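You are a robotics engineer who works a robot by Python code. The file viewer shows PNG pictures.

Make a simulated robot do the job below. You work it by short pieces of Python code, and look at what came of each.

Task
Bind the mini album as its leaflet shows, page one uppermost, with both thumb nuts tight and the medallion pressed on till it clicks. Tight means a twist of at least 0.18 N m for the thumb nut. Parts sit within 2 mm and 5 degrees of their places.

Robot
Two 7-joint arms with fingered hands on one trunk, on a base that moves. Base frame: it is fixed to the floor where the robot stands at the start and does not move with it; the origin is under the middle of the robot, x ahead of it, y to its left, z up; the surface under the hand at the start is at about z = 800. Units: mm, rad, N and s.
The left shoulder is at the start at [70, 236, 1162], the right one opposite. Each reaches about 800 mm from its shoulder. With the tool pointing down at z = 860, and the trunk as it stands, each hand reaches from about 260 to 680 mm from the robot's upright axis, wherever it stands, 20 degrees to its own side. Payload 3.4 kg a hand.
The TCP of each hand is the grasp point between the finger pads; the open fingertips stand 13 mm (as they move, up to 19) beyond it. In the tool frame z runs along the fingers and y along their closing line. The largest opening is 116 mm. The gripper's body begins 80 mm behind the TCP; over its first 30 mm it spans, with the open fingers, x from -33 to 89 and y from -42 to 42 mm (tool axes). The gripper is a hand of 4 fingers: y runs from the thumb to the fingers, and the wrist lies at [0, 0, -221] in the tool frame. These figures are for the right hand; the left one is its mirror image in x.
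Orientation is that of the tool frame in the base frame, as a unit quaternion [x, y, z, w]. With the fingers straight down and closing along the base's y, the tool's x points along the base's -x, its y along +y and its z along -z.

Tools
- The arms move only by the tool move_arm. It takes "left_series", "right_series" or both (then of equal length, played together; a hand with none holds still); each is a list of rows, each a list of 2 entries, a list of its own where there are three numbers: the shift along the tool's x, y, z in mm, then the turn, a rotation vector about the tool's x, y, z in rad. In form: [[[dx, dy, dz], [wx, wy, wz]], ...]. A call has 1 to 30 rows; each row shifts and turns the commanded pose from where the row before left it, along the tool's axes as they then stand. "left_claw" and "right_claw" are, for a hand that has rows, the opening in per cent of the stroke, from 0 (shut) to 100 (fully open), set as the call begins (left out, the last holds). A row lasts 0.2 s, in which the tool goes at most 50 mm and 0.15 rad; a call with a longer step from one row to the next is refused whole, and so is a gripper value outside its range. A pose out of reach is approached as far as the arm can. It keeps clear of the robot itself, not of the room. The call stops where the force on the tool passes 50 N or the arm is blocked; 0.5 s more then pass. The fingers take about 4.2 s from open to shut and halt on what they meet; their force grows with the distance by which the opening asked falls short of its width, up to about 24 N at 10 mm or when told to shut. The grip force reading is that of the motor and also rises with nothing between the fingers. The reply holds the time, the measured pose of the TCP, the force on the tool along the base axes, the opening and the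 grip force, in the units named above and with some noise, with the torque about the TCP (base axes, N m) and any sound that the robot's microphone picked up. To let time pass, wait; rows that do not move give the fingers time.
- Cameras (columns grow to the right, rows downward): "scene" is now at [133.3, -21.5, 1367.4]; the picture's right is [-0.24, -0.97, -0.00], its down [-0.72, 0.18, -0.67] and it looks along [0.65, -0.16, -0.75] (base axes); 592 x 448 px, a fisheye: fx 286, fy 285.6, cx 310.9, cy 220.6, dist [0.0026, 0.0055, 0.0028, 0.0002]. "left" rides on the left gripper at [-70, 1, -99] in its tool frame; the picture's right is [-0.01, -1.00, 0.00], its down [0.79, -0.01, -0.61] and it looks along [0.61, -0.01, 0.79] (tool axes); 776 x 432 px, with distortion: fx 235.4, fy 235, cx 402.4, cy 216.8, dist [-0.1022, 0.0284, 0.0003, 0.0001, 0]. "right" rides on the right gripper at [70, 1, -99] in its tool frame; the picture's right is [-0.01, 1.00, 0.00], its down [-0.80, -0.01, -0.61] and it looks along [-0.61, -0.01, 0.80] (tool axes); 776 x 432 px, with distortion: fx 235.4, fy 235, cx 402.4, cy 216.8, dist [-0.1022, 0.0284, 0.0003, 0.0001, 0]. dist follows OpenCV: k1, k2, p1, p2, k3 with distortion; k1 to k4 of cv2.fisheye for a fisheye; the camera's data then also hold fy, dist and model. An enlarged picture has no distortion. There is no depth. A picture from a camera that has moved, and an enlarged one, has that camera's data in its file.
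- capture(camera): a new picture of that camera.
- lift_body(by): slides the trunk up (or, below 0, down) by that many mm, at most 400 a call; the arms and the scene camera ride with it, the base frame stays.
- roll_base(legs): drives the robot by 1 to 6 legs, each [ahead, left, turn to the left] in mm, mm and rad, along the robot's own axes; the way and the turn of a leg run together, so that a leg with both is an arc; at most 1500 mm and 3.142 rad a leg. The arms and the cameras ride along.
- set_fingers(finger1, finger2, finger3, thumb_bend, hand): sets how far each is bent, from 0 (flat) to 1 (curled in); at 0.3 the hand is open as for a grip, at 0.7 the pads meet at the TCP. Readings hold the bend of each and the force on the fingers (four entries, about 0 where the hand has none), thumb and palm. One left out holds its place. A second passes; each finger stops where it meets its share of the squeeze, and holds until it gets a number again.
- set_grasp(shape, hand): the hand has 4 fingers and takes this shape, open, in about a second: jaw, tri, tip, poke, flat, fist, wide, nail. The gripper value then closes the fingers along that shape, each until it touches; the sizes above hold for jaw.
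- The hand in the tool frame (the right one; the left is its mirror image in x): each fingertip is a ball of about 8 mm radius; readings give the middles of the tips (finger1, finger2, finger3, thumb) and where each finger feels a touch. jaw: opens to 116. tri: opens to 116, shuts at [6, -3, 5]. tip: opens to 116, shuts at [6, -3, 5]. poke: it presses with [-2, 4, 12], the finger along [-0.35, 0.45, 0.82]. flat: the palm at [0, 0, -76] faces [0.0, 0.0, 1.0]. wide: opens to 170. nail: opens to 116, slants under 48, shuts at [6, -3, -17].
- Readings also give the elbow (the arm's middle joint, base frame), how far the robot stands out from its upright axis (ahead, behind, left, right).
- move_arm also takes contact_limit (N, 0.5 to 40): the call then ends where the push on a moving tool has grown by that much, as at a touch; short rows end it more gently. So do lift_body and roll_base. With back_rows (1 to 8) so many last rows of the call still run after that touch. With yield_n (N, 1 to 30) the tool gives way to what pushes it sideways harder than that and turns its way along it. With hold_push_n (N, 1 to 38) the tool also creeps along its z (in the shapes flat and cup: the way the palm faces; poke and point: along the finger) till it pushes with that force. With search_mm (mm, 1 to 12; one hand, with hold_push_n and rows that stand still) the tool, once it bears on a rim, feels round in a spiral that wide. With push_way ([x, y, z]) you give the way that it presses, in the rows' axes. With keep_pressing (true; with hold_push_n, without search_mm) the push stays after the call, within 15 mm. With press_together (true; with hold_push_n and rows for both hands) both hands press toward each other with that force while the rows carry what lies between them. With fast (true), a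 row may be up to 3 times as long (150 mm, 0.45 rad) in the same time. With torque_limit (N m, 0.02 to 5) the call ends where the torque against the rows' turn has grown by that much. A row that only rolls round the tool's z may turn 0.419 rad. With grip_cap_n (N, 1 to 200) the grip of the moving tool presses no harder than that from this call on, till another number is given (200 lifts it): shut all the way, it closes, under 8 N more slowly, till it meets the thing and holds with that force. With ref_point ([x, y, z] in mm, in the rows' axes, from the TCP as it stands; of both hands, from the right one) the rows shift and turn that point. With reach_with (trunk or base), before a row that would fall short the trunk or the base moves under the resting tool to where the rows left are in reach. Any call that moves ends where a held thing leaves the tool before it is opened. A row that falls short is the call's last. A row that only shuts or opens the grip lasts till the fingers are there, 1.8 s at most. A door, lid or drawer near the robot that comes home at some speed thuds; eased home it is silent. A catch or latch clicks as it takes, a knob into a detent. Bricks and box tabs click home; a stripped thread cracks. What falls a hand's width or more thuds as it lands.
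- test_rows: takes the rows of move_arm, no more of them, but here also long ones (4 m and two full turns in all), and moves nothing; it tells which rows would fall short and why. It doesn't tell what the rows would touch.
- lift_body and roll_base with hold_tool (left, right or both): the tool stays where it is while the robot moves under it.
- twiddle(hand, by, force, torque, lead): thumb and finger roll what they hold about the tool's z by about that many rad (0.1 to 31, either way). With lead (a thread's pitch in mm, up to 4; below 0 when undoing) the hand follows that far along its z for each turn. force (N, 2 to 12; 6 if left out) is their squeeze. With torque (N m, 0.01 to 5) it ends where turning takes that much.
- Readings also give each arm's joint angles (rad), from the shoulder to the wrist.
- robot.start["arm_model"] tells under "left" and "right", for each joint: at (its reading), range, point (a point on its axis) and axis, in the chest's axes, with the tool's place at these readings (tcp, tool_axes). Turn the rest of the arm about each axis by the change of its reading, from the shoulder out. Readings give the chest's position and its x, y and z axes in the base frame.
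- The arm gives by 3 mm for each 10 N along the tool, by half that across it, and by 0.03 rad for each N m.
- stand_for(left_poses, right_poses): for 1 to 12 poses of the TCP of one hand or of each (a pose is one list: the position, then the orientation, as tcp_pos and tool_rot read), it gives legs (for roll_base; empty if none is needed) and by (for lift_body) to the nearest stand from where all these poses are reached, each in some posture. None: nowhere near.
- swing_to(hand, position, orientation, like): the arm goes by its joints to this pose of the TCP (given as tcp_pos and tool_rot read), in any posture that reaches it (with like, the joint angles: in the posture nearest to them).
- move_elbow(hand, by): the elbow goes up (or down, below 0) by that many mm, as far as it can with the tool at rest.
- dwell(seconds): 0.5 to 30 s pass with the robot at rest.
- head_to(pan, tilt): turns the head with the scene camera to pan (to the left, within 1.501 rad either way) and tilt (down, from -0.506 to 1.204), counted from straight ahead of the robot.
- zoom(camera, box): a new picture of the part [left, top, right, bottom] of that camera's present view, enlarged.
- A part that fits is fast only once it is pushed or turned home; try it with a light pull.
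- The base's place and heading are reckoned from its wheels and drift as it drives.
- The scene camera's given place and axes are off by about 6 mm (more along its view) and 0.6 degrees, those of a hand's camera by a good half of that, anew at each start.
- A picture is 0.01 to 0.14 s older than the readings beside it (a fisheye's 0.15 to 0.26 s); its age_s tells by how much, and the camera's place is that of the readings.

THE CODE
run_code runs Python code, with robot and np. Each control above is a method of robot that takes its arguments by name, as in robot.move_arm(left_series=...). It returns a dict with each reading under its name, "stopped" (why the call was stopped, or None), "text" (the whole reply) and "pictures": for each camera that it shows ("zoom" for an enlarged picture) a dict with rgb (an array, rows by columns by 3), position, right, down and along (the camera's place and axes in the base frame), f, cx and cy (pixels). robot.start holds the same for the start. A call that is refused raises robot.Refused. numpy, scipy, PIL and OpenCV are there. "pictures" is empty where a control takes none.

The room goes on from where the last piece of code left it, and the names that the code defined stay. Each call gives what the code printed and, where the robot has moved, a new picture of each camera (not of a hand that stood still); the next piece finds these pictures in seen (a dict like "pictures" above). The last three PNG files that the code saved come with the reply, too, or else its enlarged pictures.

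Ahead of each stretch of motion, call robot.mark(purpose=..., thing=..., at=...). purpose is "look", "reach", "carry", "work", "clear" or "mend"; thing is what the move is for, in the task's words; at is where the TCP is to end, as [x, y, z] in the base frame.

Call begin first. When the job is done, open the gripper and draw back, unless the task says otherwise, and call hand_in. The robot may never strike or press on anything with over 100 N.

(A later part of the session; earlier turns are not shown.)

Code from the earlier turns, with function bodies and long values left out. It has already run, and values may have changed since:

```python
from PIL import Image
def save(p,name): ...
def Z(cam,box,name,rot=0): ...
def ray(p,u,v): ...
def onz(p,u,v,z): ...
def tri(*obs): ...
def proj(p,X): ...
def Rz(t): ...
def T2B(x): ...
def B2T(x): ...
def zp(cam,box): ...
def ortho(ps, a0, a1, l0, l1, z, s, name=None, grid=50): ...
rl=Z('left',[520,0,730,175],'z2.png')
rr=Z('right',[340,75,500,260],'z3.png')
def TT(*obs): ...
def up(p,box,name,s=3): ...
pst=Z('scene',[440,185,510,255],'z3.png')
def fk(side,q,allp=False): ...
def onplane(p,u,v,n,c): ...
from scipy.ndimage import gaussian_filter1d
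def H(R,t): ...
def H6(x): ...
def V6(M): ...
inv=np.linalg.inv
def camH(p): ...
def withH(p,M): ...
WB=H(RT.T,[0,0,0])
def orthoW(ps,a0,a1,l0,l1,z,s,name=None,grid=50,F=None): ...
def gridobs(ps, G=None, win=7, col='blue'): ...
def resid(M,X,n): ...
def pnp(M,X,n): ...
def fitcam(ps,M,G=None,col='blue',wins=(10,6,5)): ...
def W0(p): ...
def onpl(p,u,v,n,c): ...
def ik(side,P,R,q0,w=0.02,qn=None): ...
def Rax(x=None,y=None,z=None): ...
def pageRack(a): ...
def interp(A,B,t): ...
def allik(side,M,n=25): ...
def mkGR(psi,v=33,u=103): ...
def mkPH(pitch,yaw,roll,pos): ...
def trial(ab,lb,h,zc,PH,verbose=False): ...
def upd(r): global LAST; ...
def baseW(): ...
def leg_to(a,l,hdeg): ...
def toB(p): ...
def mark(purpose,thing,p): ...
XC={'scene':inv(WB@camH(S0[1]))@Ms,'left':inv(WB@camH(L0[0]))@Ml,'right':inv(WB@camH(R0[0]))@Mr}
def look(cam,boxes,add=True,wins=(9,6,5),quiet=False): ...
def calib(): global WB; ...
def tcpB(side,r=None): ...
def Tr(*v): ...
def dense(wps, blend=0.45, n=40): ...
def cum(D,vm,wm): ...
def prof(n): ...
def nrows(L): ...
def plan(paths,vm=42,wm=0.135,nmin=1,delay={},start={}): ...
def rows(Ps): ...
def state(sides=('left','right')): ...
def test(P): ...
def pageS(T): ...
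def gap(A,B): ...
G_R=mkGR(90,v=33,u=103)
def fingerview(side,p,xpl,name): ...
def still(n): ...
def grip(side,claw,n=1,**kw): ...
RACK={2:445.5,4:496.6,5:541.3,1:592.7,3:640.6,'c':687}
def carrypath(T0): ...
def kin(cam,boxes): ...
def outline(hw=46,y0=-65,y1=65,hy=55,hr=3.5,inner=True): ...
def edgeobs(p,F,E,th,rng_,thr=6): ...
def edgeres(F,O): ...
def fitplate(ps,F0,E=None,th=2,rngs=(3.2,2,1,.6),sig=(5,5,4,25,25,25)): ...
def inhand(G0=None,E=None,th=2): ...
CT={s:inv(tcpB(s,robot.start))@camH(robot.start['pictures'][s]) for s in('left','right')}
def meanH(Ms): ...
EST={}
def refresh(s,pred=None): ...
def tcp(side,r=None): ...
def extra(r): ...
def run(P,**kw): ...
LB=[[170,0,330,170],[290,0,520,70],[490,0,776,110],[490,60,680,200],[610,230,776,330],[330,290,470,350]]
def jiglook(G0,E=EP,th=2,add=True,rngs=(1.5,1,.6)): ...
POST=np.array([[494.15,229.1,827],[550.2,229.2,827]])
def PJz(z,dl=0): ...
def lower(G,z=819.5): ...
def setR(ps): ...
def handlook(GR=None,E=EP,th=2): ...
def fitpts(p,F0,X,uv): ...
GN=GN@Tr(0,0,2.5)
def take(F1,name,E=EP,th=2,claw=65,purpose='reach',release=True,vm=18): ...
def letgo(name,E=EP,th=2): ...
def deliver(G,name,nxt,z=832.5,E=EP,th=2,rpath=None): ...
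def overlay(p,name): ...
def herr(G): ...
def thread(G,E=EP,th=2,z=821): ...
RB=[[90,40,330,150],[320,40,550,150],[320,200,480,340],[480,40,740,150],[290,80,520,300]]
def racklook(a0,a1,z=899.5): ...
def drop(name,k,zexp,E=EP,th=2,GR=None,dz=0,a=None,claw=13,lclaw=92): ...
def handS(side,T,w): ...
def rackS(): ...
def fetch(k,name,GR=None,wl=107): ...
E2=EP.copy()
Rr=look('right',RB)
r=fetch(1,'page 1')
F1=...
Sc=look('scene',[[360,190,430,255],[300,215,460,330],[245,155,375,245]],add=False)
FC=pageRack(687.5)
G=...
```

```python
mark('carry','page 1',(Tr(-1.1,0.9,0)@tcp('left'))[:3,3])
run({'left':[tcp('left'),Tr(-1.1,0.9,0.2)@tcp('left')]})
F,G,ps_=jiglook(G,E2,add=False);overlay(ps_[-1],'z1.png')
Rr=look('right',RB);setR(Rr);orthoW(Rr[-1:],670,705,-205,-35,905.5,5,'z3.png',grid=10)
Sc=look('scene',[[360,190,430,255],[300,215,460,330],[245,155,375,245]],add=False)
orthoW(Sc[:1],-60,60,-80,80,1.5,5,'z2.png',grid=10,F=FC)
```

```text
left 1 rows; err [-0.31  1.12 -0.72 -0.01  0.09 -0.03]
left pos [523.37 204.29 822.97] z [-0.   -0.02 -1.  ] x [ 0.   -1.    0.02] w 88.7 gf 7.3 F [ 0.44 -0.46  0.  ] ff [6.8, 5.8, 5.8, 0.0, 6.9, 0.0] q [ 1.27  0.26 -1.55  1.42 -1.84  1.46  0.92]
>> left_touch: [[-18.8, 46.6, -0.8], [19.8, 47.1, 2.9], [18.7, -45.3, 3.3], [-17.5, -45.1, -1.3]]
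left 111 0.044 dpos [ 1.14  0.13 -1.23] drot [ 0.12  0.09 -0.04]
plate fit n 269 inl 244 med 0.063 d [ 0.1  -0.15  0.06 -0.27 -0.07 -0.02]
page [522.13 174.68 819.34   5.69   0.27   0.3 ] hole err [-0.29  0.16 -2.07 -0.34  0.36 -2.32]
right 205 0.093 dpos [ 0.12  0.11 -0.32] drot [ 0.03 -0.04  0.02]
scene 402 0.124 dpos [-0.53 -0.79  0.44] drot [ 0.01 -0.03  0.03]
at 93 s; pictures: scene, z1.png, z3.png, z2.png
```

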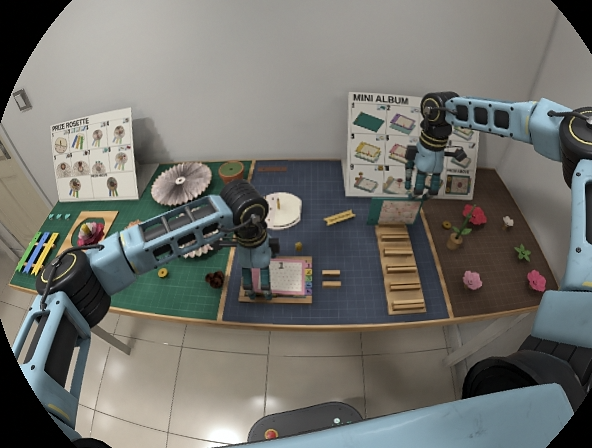

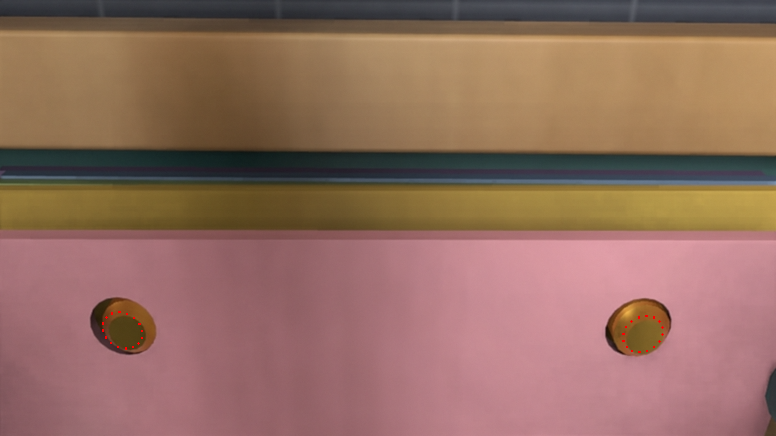

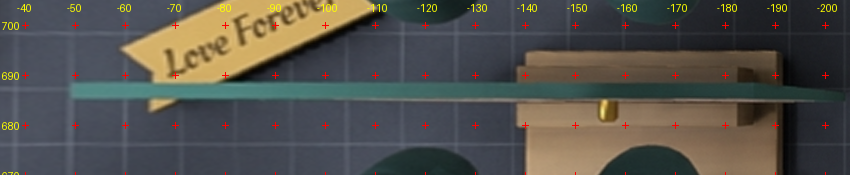

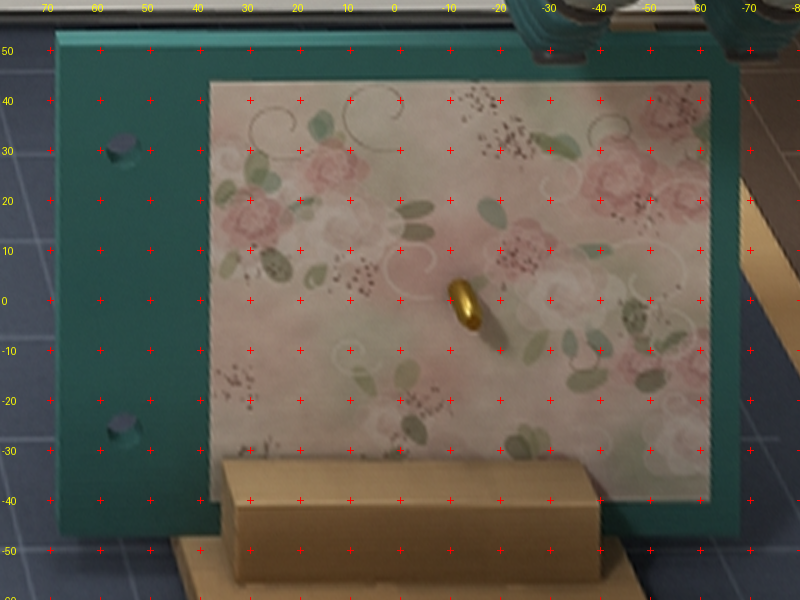

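```python
GRc=mkGR(90,v=36,u=105)
drop('page 1','c',812,E=E2,GR=Tr(2,0,0)@GRc,a=687,claw=17,lclaw=97)
```

```text
right 5 rows; err [ 0.65 -0.47 -0.27  0.04 -0.03  0.02]
left 5 rows; err [-0.16  1.   -0.84 -0.01  0.08  0.03]
right pos [ 687.47 -158.95  892.77] z [ 0.  0. -1.] x [-0. -1. -0.] w 20.3 gf 0.1 F [ 0.93 -0.34 -0.4 ] ff [0.1, 0.0, 0.0, 0.0, 0.1, 0.0] q [-1.06  2.38  0.53  1.29 -0.98  1.09  0.44]
left pos [522.98 204.56 823.06] z [-0.   -0.02 -1.  ] x [ 0.   -1.    0.02] w 114.8 gf 0.1 F [0.05 0.13 0.1 ] ff [0.0, 0.0, 0.0, 0.1, 0.0, 0.0] q [ 1.27  0.26 -1.55  1.42 -1.84  1.46  0.92]
left 111 0.046 dpos [ 1.03  0.18 -1.21] drot [ 0.11  0.1  -0.03]
plate fit n 280 inl 231 med 0.055 d [-0.15 -0.18  0.19 -0.01  0.02  0.11]
at 94 s; pictures: scene, right, left, z1.png
```

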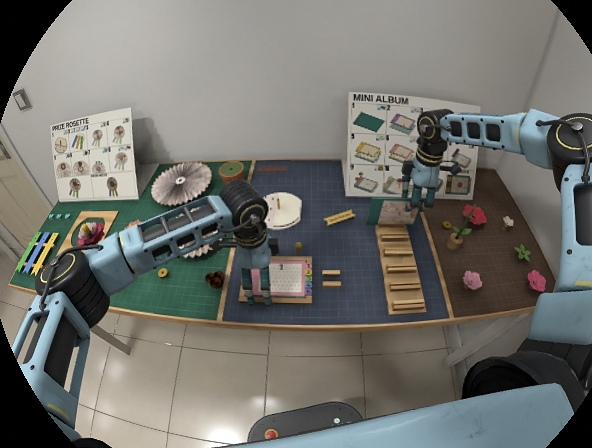

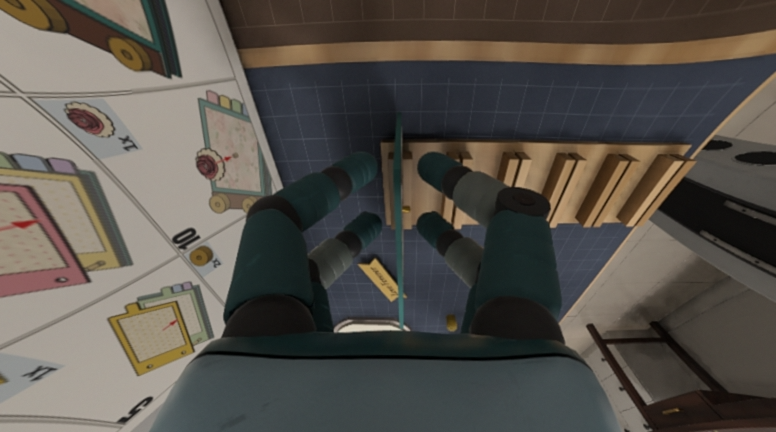

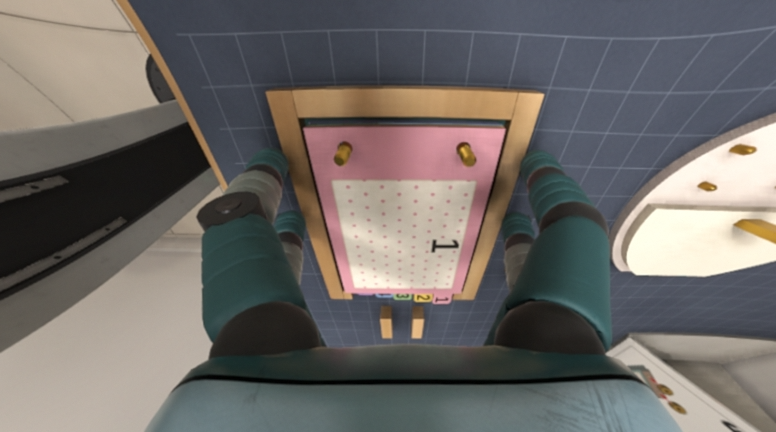

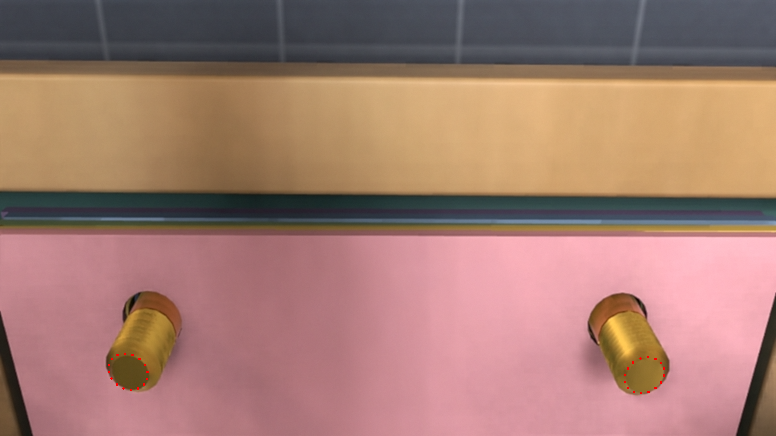

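```python
POST[:,0]+=0.15
def PJz(z,dl=0): return Tr(522.33,229.15+dl,z)@H(Rz(0.0018),[0,0,0])@Tr(0,-55,0)
EC=np.vstack([outline(49,-68,68)]+[[[42,y,1,0,0],[-42,y,-1,0,0]] for y in np.arange(-58,36,2.5)]+[[[x,38,0,1,0]] for x in np.arange(-39,40,3)])
r=fetch('c','front cover',GR=GRc,wl=115)
if r: F1=handlook(GRc,EC,3)
```

```text
gaps 95 [108.65  97.75  36.29  13.34]
left 19 rows; err [ 0.14 -0.33 -0.44  0.09  0.12 -0.08]
right 19 rows; err [ 0.09 -0.07 -0.98 -0.06  0.15 -0.1 ]
left pos [484.11 110.71 978.63] z [ 0.59 -0.42 -0.69] x [-0.7  -0.69 -0.18] w 114.8 gf 0.1 F [ 0.11  0.71 -0.2 ] ff [0.0, 0.1, 0.0, 0.0, 0.0, 0.0] q [ 1.4   0.55 -1.53  2.24 -2.35  1.09  0.7 ]
right pos [477.02  20.13 957.87] z [-0.41  0.6  -0.68] x [-0.7  -0.69 -0.18] w 0.1 gf 23.9 F [-0.46 -0.44  0.3 ] ff [23.8, 21.8, 22.0, 0.0, 23.7, 0.1] q [-0.9   2.11  0.59  1.92 -0.43  1.03  1.17]
>> right_touch: [[19.5, 3.0, 3.9], [-18.2, 0.8, 3.3], [-19.5, -2.0, 3.5], [18.5, -0.3, 4.6]]
left 129 0.085 dpos [0.42 0.35 0.06] drot [-0.1   0.11 -0.05]
plate fit n 261 inl 226 med 0.054 d [ 1.92  1.91  0.05 -0.99 -1.   -0.03]
at 99 s; pictures: scene, right, left, z1.png
```

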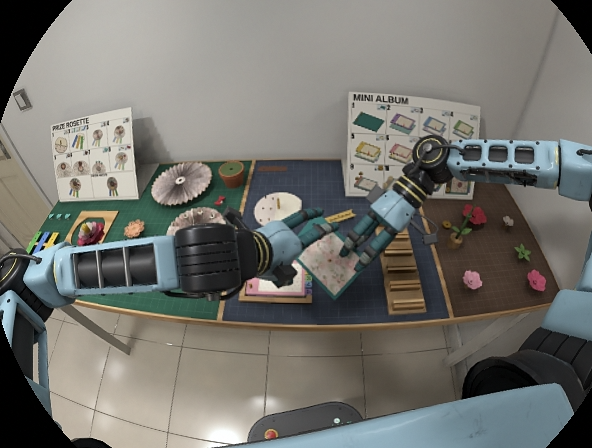

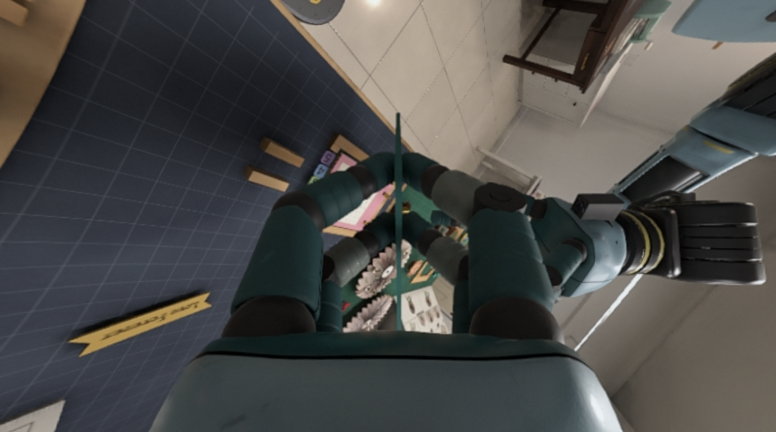

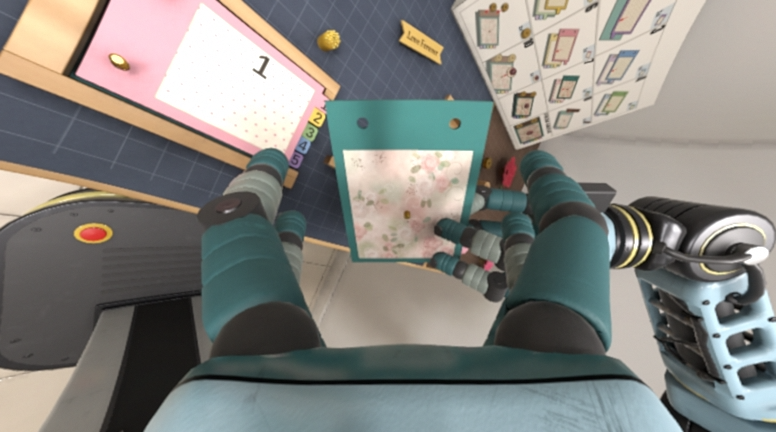

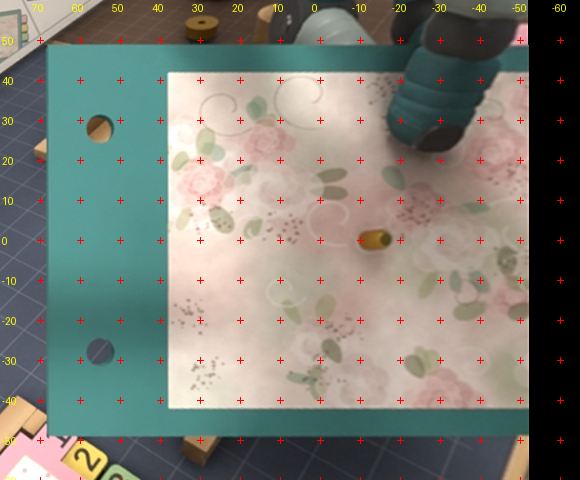

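```python
GN=GN@Tr(0,0,-0.7)
G=take(F1,'front cover',E=EC,th=3,claw=70)
Sn=look('scene',[[425,190,500,260],[300,215,460,330],[245,155,375,245]],add=False)
orthoW([W0(rr)],560,800,-440,-200,812,2.5,'z2.png',grid=20)
a=orthoW([W0(rr)],560,720,-360,-220,870,3,None,grid=20);b=orthoW([W0(rl)],560,720,-360,-220,870,3,None,grid=20);c=orthoW([W0(pst)],560,720,-360,-220,870,3,None,grid=20)
Image.fromarray(np.hstack([a,b,c])).save('z3.png')
```

```text
left 5 rows; err [-0.37  1.25 -0.07 -0.02 -0.08  0.1 ]
left pos [511.49  90.63 949.86] z [ 0.57 -0.43 -0.7 ] x [-0.72 -0.67 -0.17] w 114.8 gf 0.0 F [-0.07  0.63 -0.8 ] ff [0.1, 0.1, 0.0, 0.0, 0.1, 0.1] q [ 1.35  0.45 -1.57  2.08 -2.39  1.01  0.65]
>> right_touch: [[18.9, 1.5, 4.0], [-18.7, 1.4, 3.9], [-19.0, -1.9, 3.4], [18.2, -0.7, 4.2]]
plate fit n 264 inl 248 med 0.045 d [ 2.17 -0.88  0.26  0.22  0.24  0.23]
rest [ 0.87 -2.08 -0.35 -0.24 -0.22 -0.23]
97.8 [5.3, 5.2, 5.2, 0.0, 5.0, 0.0] [[-18.9, 49.9, 1.7], [17.5, 49.0, 2.8], [18.8, -48.9, 2.8], [-18.0, -48.0, 2.1]] [[-18.9, 56.3, 6.2], [18.7, 55.2, 6.5], [18.7, -55.1, 6.1], [-18.8, -54.0, 5.6]]
left pos [511.19  90.54 949.93] z [ 0.57 -0.43 -0.7 ] x [-0.72 -0.67 -0.17] w 97.8 gf 6.9 F [-0.76  0.2   0.2 ] ff [5.3, 5.1, 5.2, 0.0, 5.0, 0.1] q [ 1.35  0.45 -1.57  2.08 -2.39  1.02  0.65]
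right pos [476.5   19.81 957.95] z [-0.41  0.6  -0.68] x [-0.7  -0.69 -0.18] w 20.2 gf 0.1 F [ 0.48 -0.32  0.6 ] ff [0.0, 0.1, 0.0, 0.0, 0.0, 0.0] q [-0.9   2.1   0.59  1.92 -0.44  1.03  1.18]
[[-18.7, 49.9, 2.3], [17.5, 49.2, 2.6], [18.2, -48.6, 3.4], [-18.2, -47.6, 2.8]]
plate fit n 268 inl 242 med 0.058 d [ 0.18 -0.51  0.38  0.89  0.04  0.32]
scene 241 0.124 dpos [-0.53 -0.59  0.21] drot [ 0.01 -0.02  0.02]
at 103 s; pictures: scene, right, left, z1.png, z2.png, z3.png
```

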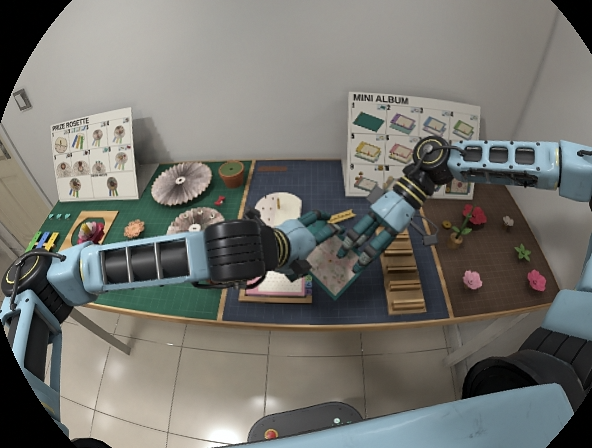

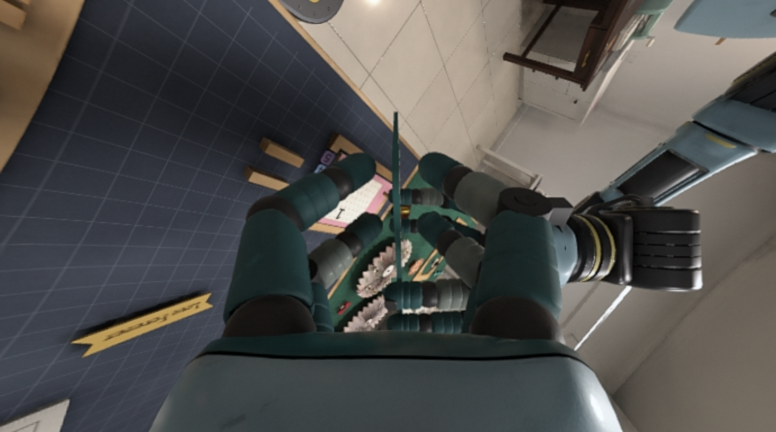

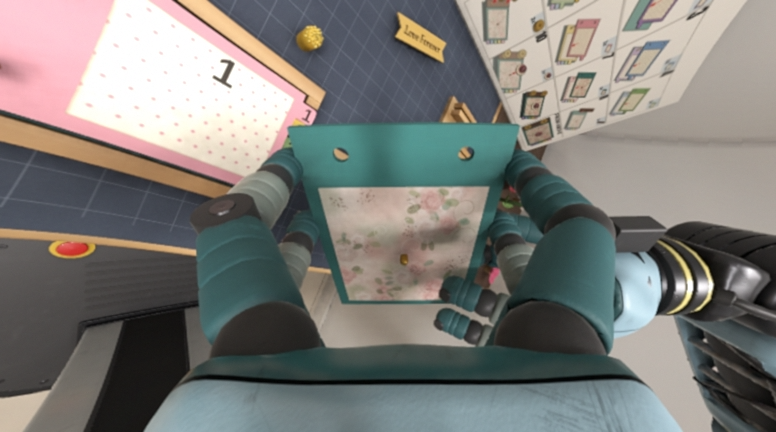

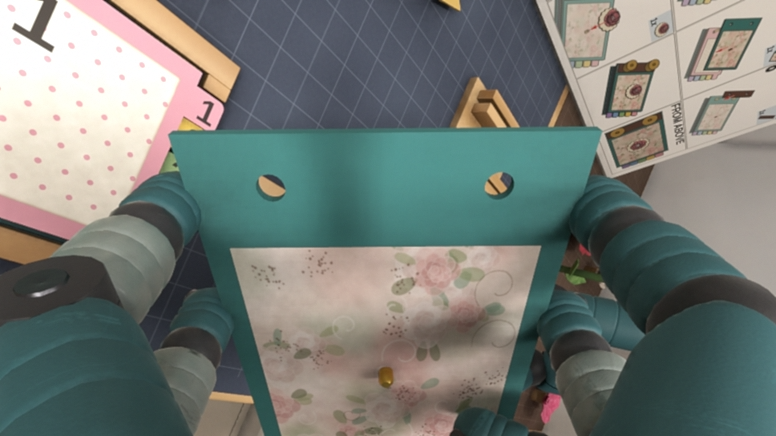

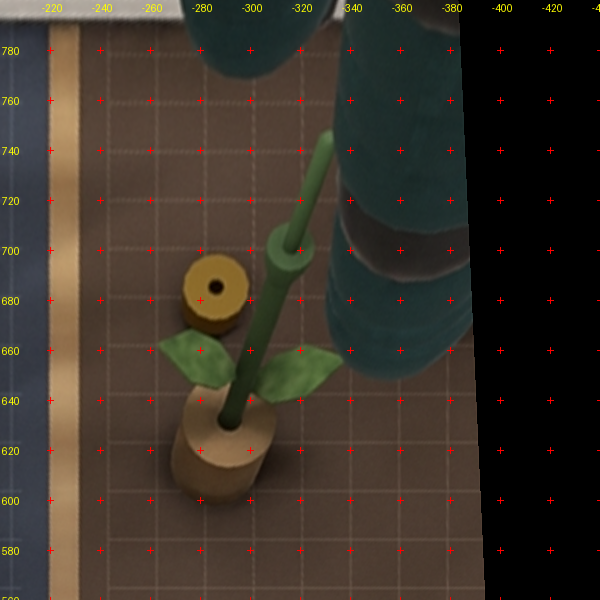

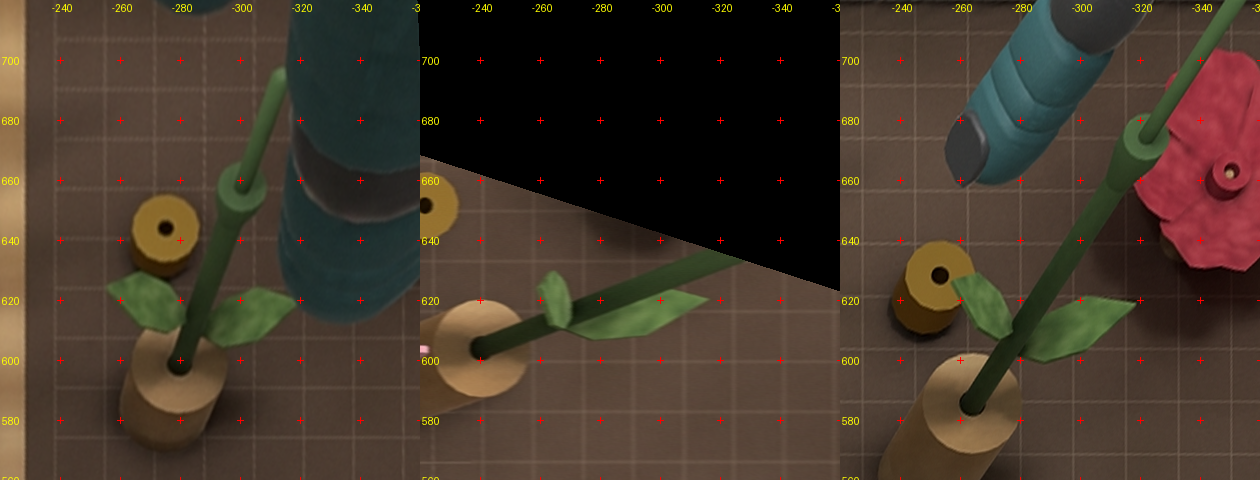

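```python
def down(deg,pos): return H(Rax(x=[np.cos(np.radians(deg)),np.sin(np.radians(deg)),0],z=[0,0,-1]),pos)
Tq=tcp('right');Tn=down(0,[684,-286,875])
mid=interp(Tq,Tn,0.6);mid[:3,3]=[640,-100,985]
rp=[Tq@Tr(0,0,-60),mid,down(0,[688,-215,945]),Tn]
P=plan({'right':rp},vm=36);print(len(P['right']),min(gap(handS('right',b,20),rackS()) for b in P['right']))
t=robot.test_rows(right_series=rows(P['right']+[down(0,[680,-286,814])]))['text'];print(t)
if t.startswith('every row'):
    EST['left']=inv(WB)@Tr(1.2,0.3,0)@tcp('left')
    G=deliver(G,'front cover',None,z=832.5,E=EC,th=3,rpath=rp)
```

```text
24 18.893033029472576
right hand would fall short: row 24 (row 24: joint 1 at its end (1 is at the shoulder); short by 5.0 mm and 0.0 rad; another posture of the arm reaches the last pose; with reach_with the robot looks for a place from which the rows are in reach)
right fingertips at the last pose, as now bent (base frame): [[503.0, -569.0, 810.0], [469.0, -553.0, 809.0], [484.0, -521.0, 810.0], [518.0, -536.0, 809.0]]
at 103 s; pictures: scene
```

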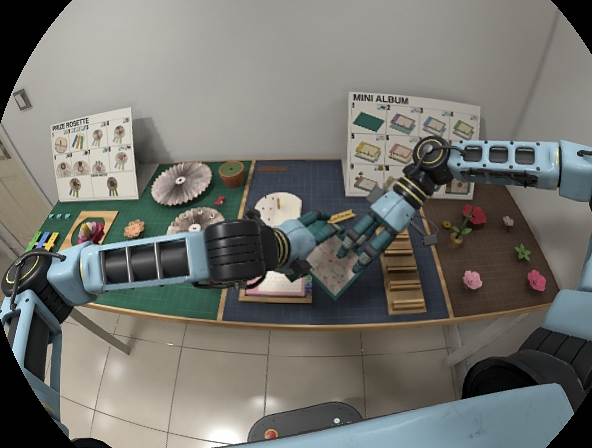

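```python
EST['left']=inv(WB)@Tr(1.2,0.3,0)@tcp('left')
Pl=plan({'left':[PJz(880)@G,PJz(832.5)@G]},vm=36,delay={'left':3},nmin=17)['left'];P['left']=Pl+[Pl[-1]]*(len(P['right'])-len(Pl))
print(min(gap(pageS(a@inv(G)@Tr(3,0,0)),handS('right',b,20)) for a,b in zip(P['left'],P['right'])))
mark('carry','front cover',(PJz(821)@G)[:3,3]);run(P)
F,G,ps_=jiglook(G,EC,3);overlay(ps_[-1],'z1.png')
```

```text
8.65328965912003
right 23 rows; err [ 0.31 -0.01  0.38  0.06 -0.03 -0.07]
left 23 rows; err [ 0.57  0.33 -0.78 -0.04 -0.12  0.12]
right pos [ 684.31 -285.99  874.62] z [-0.  0. -1.] x [ 1.  0. -0.] w 20.1 gf 0.1 F [0.14 0.18 0.3 ] ff [0.0, 0.1, 0.1, 0.1, 0.0, 0.0] q [-1.09  2.2   0.46  1.13 -0.95  1.1  -1.45]
left pos [523.7  203.08 836.06] z [ 0.   -0.02 -1.  ] x [-0.01 -1.    0.02] w 97.7 gf 7.3 F [0.72 0.34 0.9 ] ff [5.5, 5.2, 5.4, 0.1, 5.1, 0.0] q [ 1.28  0.26 -1.52  1.44 -1.84  1.49  0.91]
>> left_touch: [[-18.0, 49.5, 1.6], [18.1, 49.1, 2.9], [18.7, -48.9, 3.4], [-18.0, -47.6, 3.1]]
left 145 0.065 dpos [-0.19  0.26  0.08] drot [ 0.1  -0.05  0.07]
plate fit n 267 inl 247 med 0.047 d [ 0.08 -0.03  0.18 -0.27  0.13 -0.04]
page [522.37 172.92 833.44   0.04   0.17  -0.22] hole err [ 0.28 -1.07  6.57  0.23 -1.39  6.4 ]
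at 108 s; pictures: scene, right, left, z1.png
```

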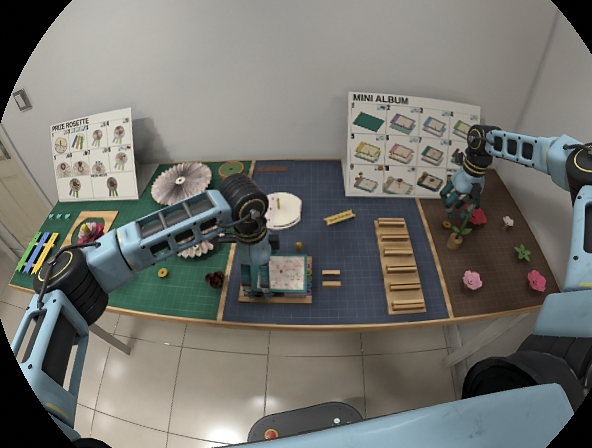

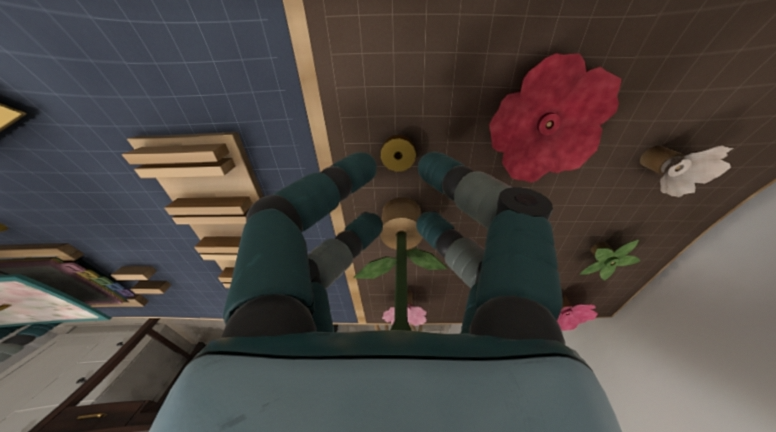

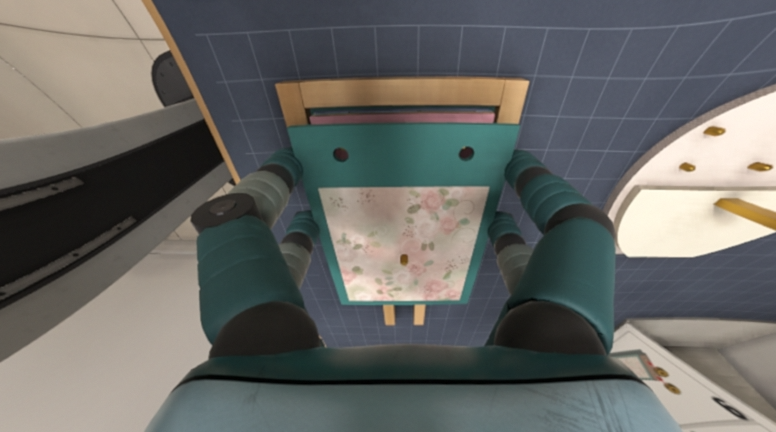

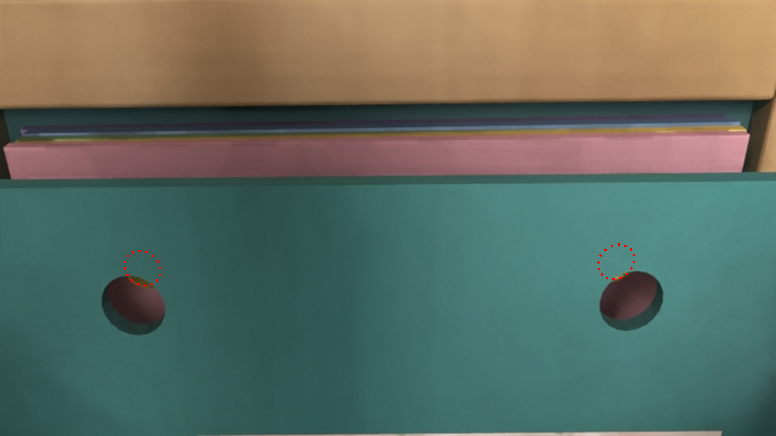

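```python
T0=tcp('left');run({'left':[T0,PJz(831)@G,PJz(828.5)@G,PJz(827)@G]},contact_limit=4)
F,G,ps_=jiglook(G,EC,3,add=False);overlay(ps_[-1],'z1.png')
if herr(G)<1.1:
    T0=tcp('left');z0=F[2,3];run({'left':[T0]+[PJz(v)@G for v in np.r_[z0-0.3,np.linspace(z0,821.8,4)[1:]]]},contact_limit=4)
    F,G,ps_=jiglook(G,EC,3,add=False);overlay(ps_[-1],'z2.png')
```

```text
left 3 rows; err [ 0.58  0.34 -0.31  0.18 -0.01 -0.15]
left pos [523.59 203.07 830.05] z [ 0.01 -0.02 -1.  ] x [-0.01 -1.    0.02] w 97.7 gf 6.6 F [-0.68 -0.43  0.2 ] ff [5.5, 5.2, 5.3, 0.0, 4.9, 0.0] q [ 1.27  0.26 -1.53  1.43 -1.85  1.47  0.92]
>> left_touch: [[-19.1, 50.4, 2.4], [18.1, 49.1, 3.0], [18.0, -48.8, 4.3], [-18.4, -48.3, 3.7]]
left 130 0.052 dpos [ 1.42  0.13 -0.14] drot [ 0.13 -0.15 -0.  ]
plate fit n 267 inl 224 med 0.06 d [-0.05 -0.04 -0.04  0.03 -0.2   0.11]
page [523.42 173.44 826.91   0.17  -0.45   0.4 ] hole err [ 0.74 -0.85 -0.15  0.68 -0.56  0.29]
left 4 rows; err [-0.42  0.38 -0.33 -0.11  0.13  0.07]
left pos [523.69 204.11 824.87] z [ 0.   -0.02 -1.  ] x [-0.01 -1.    0.02] w 97.7 gf 7.0 F [-0.5  -0.35 -0.1 ] ff [5.5, 5.0, 5.4, 0.1, 5.0, 0.0] q [ 1.26  0.26 -1.53  1.42 -1.84  1.46  0.89]
>> left_touch: [[-18.4, 49.4, 2.4], [18.1, 49.1, 2.8], [18.6, -49.2, 4.5], [-18.4, -46.8, 2.9]]
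left 115 0.048 dpos [ 1.63  0.25 -0.75] drot [0.06 0.02 0.08]
plate fit n 267 inl 223 med 0.082 d [ 0.05 -0.   -0.06  0.13  0.19 -0.06]
page [523.13 174.92 821.79  -0.06   0.36  -0.13] hole err [ 0.96  0.88 -5.09  0.91  0.65 -5.44]
at 111 s; pictures: scene, left, z1.png, z2.png
```

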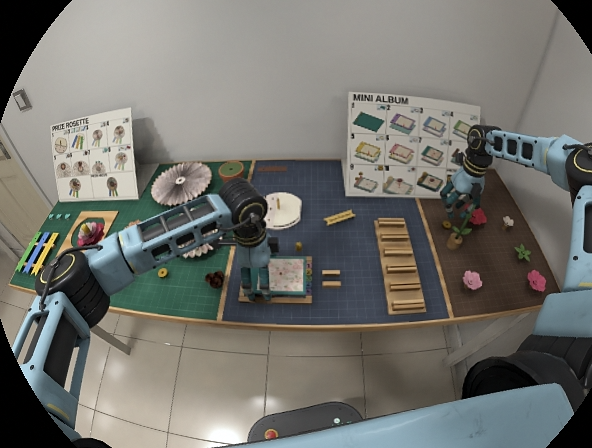

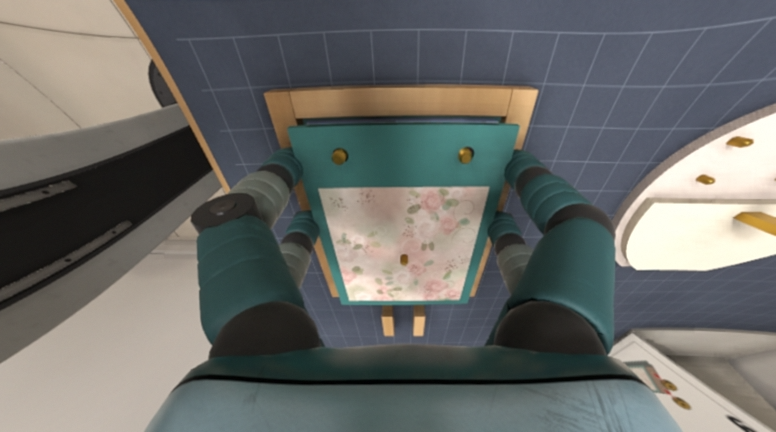

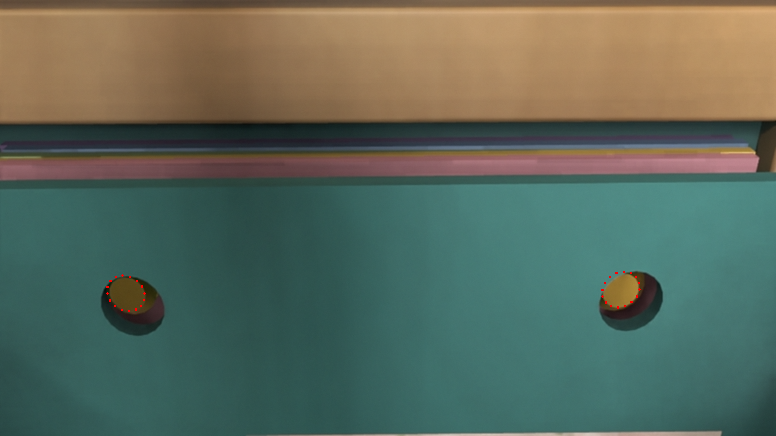

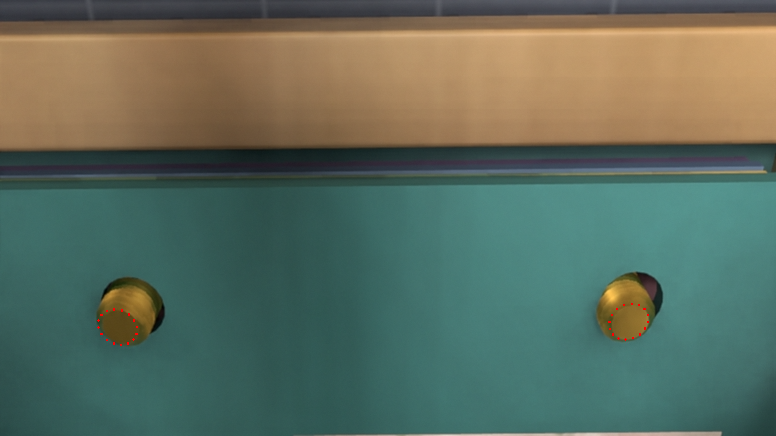

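```python
mark('clear','front cover',tcp('left')[:3,3])
r=upd(robot.move_arm(left_series=still(1),left_claw=95));extra(r)
ps_=look('left',LB+[[290,60,520,290],[310,75,500,175]],add=False,wins=(6,4,4));EST['left']=inv(WB)@camH(ps_[0])@inv(CT['left']@XC['left'])
Fc=fitplate(ps_[-2:-1],PJz(814.6),EC,3,rngs=(2,1,.6));overlay(ps_[-1],'z1.png')
mark('reach','thumb nut',[680,-286,814])
r=upd(robot.set_grasp(shape='tip',hand='right'));print(r['text'])
```

```text
left 119 0.05 dpos [ 1.69  0.2  -0.73] drot [0.05 0.02 0.08]
plate fit n 288 inl 255 med 0.079 d [ 0.48  0.14 -0.42  0.08  0.04  0.08]
time_s: 112.8
left_tcp_pos: [560.4, -33.2, 824.5]
left_tool_rot: [-0.529, 0.848, -0.006, -0.01]
left_force: [-0.5, 0.3, 0.1]
left_torque: [0.02, 0.0, 0.0]
left_width: 111.5
left_finger_force: 0.0
left_shape: jaw
left_bend: [0.32, 0.32, 0.32, 0.31]
left_finger forces: [0.0, 0.0, 0.0, 0.0, 0.0, 0.0]
left_fingertips: [[-18.8, 63.1, 4.0], [19.4, 63.4, 4.1], [19.3, -64.1, 5.4], [-17.5, -62.5, 5.1]]
left_joint angles: [1.264, 0.26, -1.532, 1.417, -1.845, 1.463, 0.894]
left_elbow: [469.9, 264.1, 1083.6]
right_tcp_pos: [498.2, -546.6, 874.3]
right_tool_rot: [0.976, -0.217, -0.001, -0.001]
right_force: [-0.3, -1.0, 1.3]
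right_torque: [0.02, 0.0, -0.01]
right_width: 115.8
right_finger_force: 0.1
right_shape: tip
right_bend: [0.31, 0.31, 0.31, 0.24]
right_finger forces: [0.1, 0.0, 0.0, 0.1, 0.0, 0.0]
right_fingertips: [[18.7, 64.8, 5.4], [-17.9, 64.5, 5.5], [-19.5, -64.3, 5.7], [19.8, -65.4, 5.3]]
right_joint angles: [-1.087, 2.199, 0.459, 1.124, -0.955, 1.105, -1.449]
right_elbow: [236.2, -438.1, 1219.4]
trunk travel left (down, up): [-669.0, 271.0]
robot x, y, heading: [89.4, 49.1, -0.185]
stands out: [605.0, 263.0, 339.0, 589.0]
chest position: [94.5, 47.0, 1162.0]
chest axes: [[0.9827, -0.1849, -0.0031], [0.1849, 0.9828, 0.0015], [0.0028, -0.002, 1.0]]
head pan, tilt: [-0.239, 0.838]
at 113 s; pictures: scene, right, left, z1.png
```

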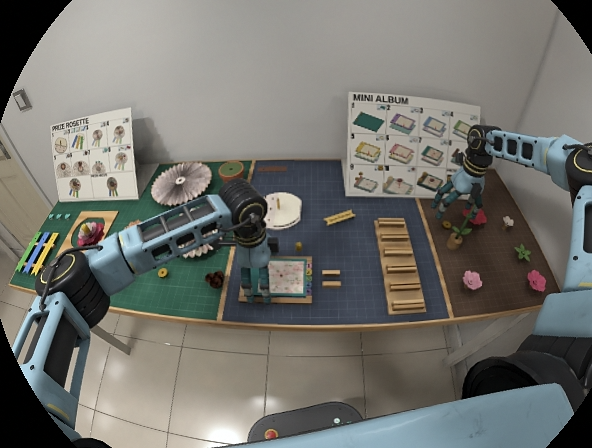

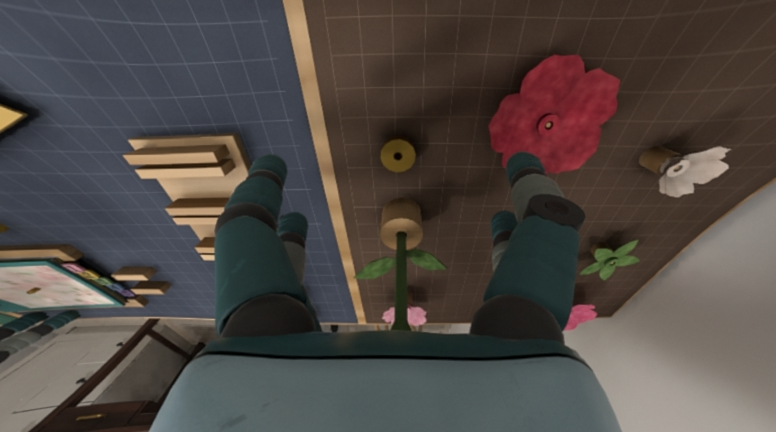

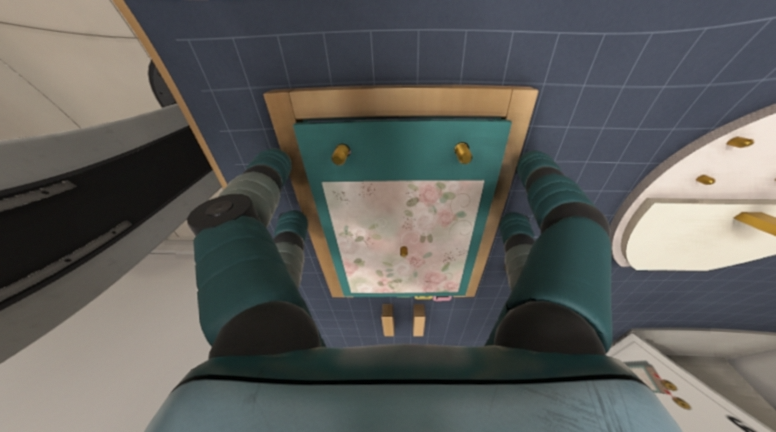

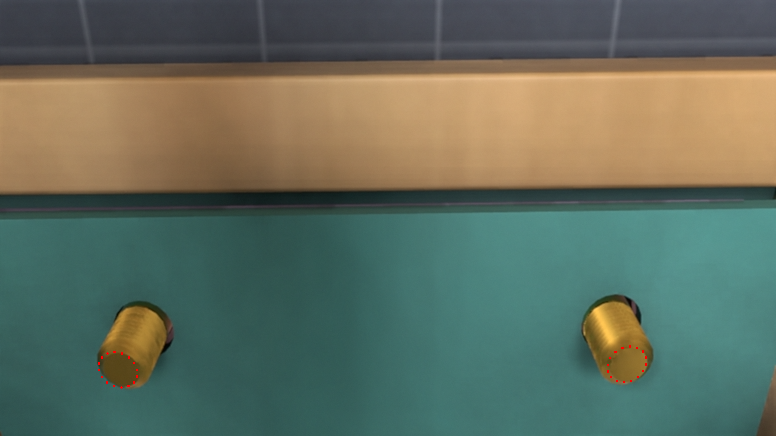

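```python
Rn=look('right',[[0,0,300,140],[0,120,330,270],[350,120,450,190]]);setR(Rn);save(Rn[2],'z1.png')
Sn=look('scene',[[432,208,464,240],[300,215,460,330],[245,155,375,245],[250,150,300,190],[470,60,570,190]],add=False)
a=orthoW([Rn[2]],665,705,-306,-266,810,10,None,grid=5);b=orthoW([Sn[0]],665,705,-306,-266,810,10,None,grid=5);c=orthoW([W0(rl)],665,705,-306,-266,810,10,None,grid=5)
Image.fromarray(np.hstack([a,b,c])).save('z1.png')
orthoW([Sn[3]],890,1010,150,320,803,5,'z2.png',grid=10)
im=np.asarray(Sn[4]['rgb']).astype(float);Image.fromarray(np.clip((im-100)*2.5+100,0,255).astype(np.uint8)).save('z3.png')
```

```text
right 109 0.058 dpos [ 0.03 -1.31 -0.1 ] drot [-0.11 -0.1   0.08]
scene 489 0.132 dpos [-0.51 -0.59  0.4 ] drot [ 0.01 -0.02  0.02]
at 113 s; pictures: z1.png, z2.png, z3.png
```

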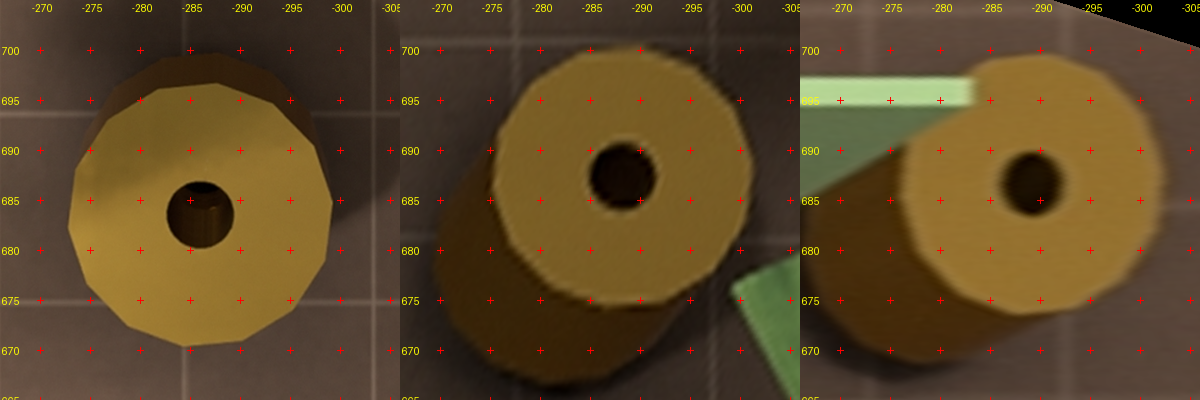

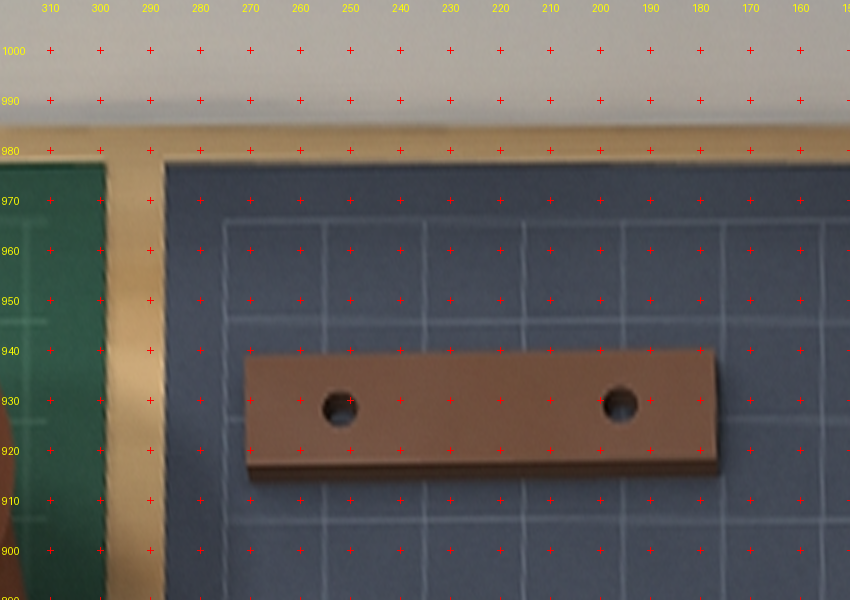

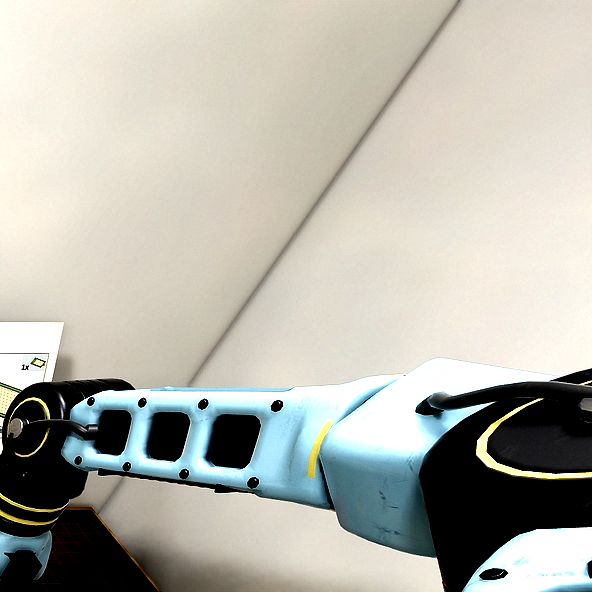

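```python
def bearing(p,u,v):
    o,d=ray(p,u,v);return o[:2],np.degrees(np.arctan2(d[1],d[0]))
g=np.asarray(Sn[4]['rgb']).astype(float).mean(2)
for v in(20,120,220,330):
    u0=int(460-260*v/368);u=u0-15+np.argmin(gaussian_filter1d(g[v-1:v+2,u0-15:u0+15].mean(0),1));print(bearing(Sn[4],u,v))
pR=W0(robot.start['pictures']['right']);g=np.asarray(pR['rgb']).astype(float).mean(2)
for u in(20,60,100,140):
    v0=int(325-97*u/160);v=v0-10+np.argmin(gaussian_filter1d(g[v0-10:v0+10,u],1));print(bearing(pR,u,v))
print('table corner',onz(Sn[4],93,508,798))
pl=robot.capture(camera='left')['pictures']['left'];im=np.asarray(pl['rgb']).astype(float);Image.fromarray(np.clip((im-100)*2.5+100,0,255).astype(np.uint8)).save('z1.png')
w=withH(zp('scene',[0,60,130,330]),camH(Sn[0]));save(w,'z2.png')
```

```text
(array([195.02,  94.96]), np.float64(-42.76568639853336))
(array([195.02,  94.96]), np.float64(-42.74249631018192))
(array([195.02,  94.96]), np.float64(-42.753925245485554))
(array([195.02,  94.96]), np.float64(-42.76931667600893))
(array([ 400.51, -209.36]), np.float64(-36.15964140455985))
(array([ 400.51, -209.36]), np.float64(-36.23290368356934))
(array([ 400.51, -209.36]), np.float64(-36.15950569433849))
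(array([ 400.51, -209.36]), np.float64(-36.193948234286786))
table corner [ 988.25 -626.65  798.  ]
at 113 s; pictures: z1.png, z2.png
```

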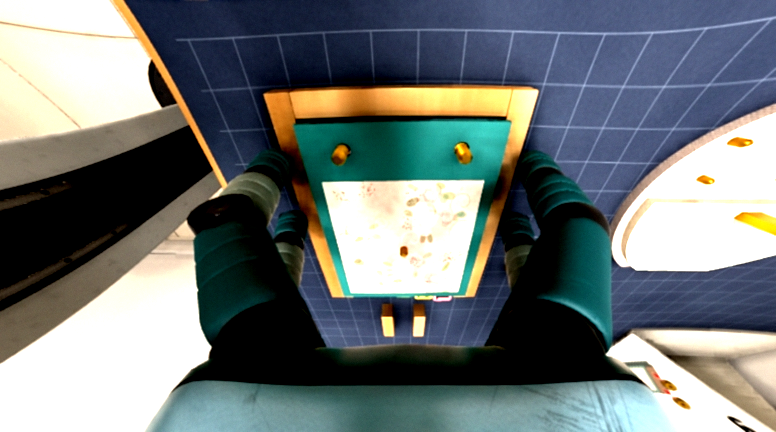

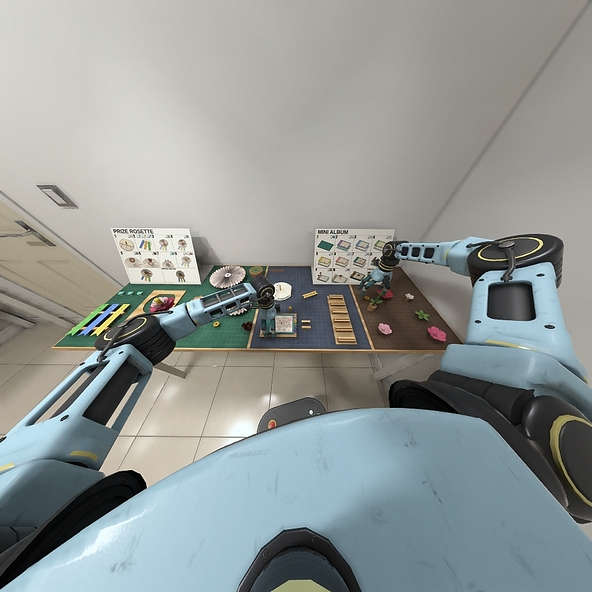

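```python
Tl=tcp('left');Tq=tcp('right')
mark('reach','thumb nut',[679,-286,814])
P=plan({'left':[Tr(0,0,60)@Tl,down(-90,[560,260,960])],'right':[down(0,[681,-287,855])]},vm=30,nmin=12)
r=run(P,right_claw=33);print(r['right_fingertips'],r['right_bend'])
```

```text
left 12 rows; err [ 0.37  1.04  0.07 -0.11  0.03 -0.07]
right 12 rows; err [-0.12 -0.59  0.06  0.04 -0.06 -0.04]
left pos [558.96 259.63 959.93] z [-0. -0. -1.] x [ 0. -1.  0.] w 111.5 gf 0.0 F [-0.81 -0.38  0.2 ] ff [0.1, 0.0, 0.0, 0.0, 0.0, 0.0] q [ 1.49  0.32 -1.39  1.35 -1.68  1.7   0.77]
right pos [ 680.88 -286.41  854.94] z [-0.  0. -1.] x [ 1.  0. -0.] w 39.1 gf 0.0 F [-0.07  0.63  0.  ] ff [0.0, 0.0, 0.0, 0.0, 0.0, 0.0] q [-1.1   2.22  0.4   1.13 -0.9   1.04 -1.46]
[[19.2, 27.9, 5.5], [-19.0, 27.1, 4.6], [-18.7, -26.7, 3.8], [18.0, -27.4, 4.4]] [0.57, 0.57, 0.57, 0.57]
at 116 s; pictures: scene, right, left, 533_zoom.png, 534_zoom.png
```

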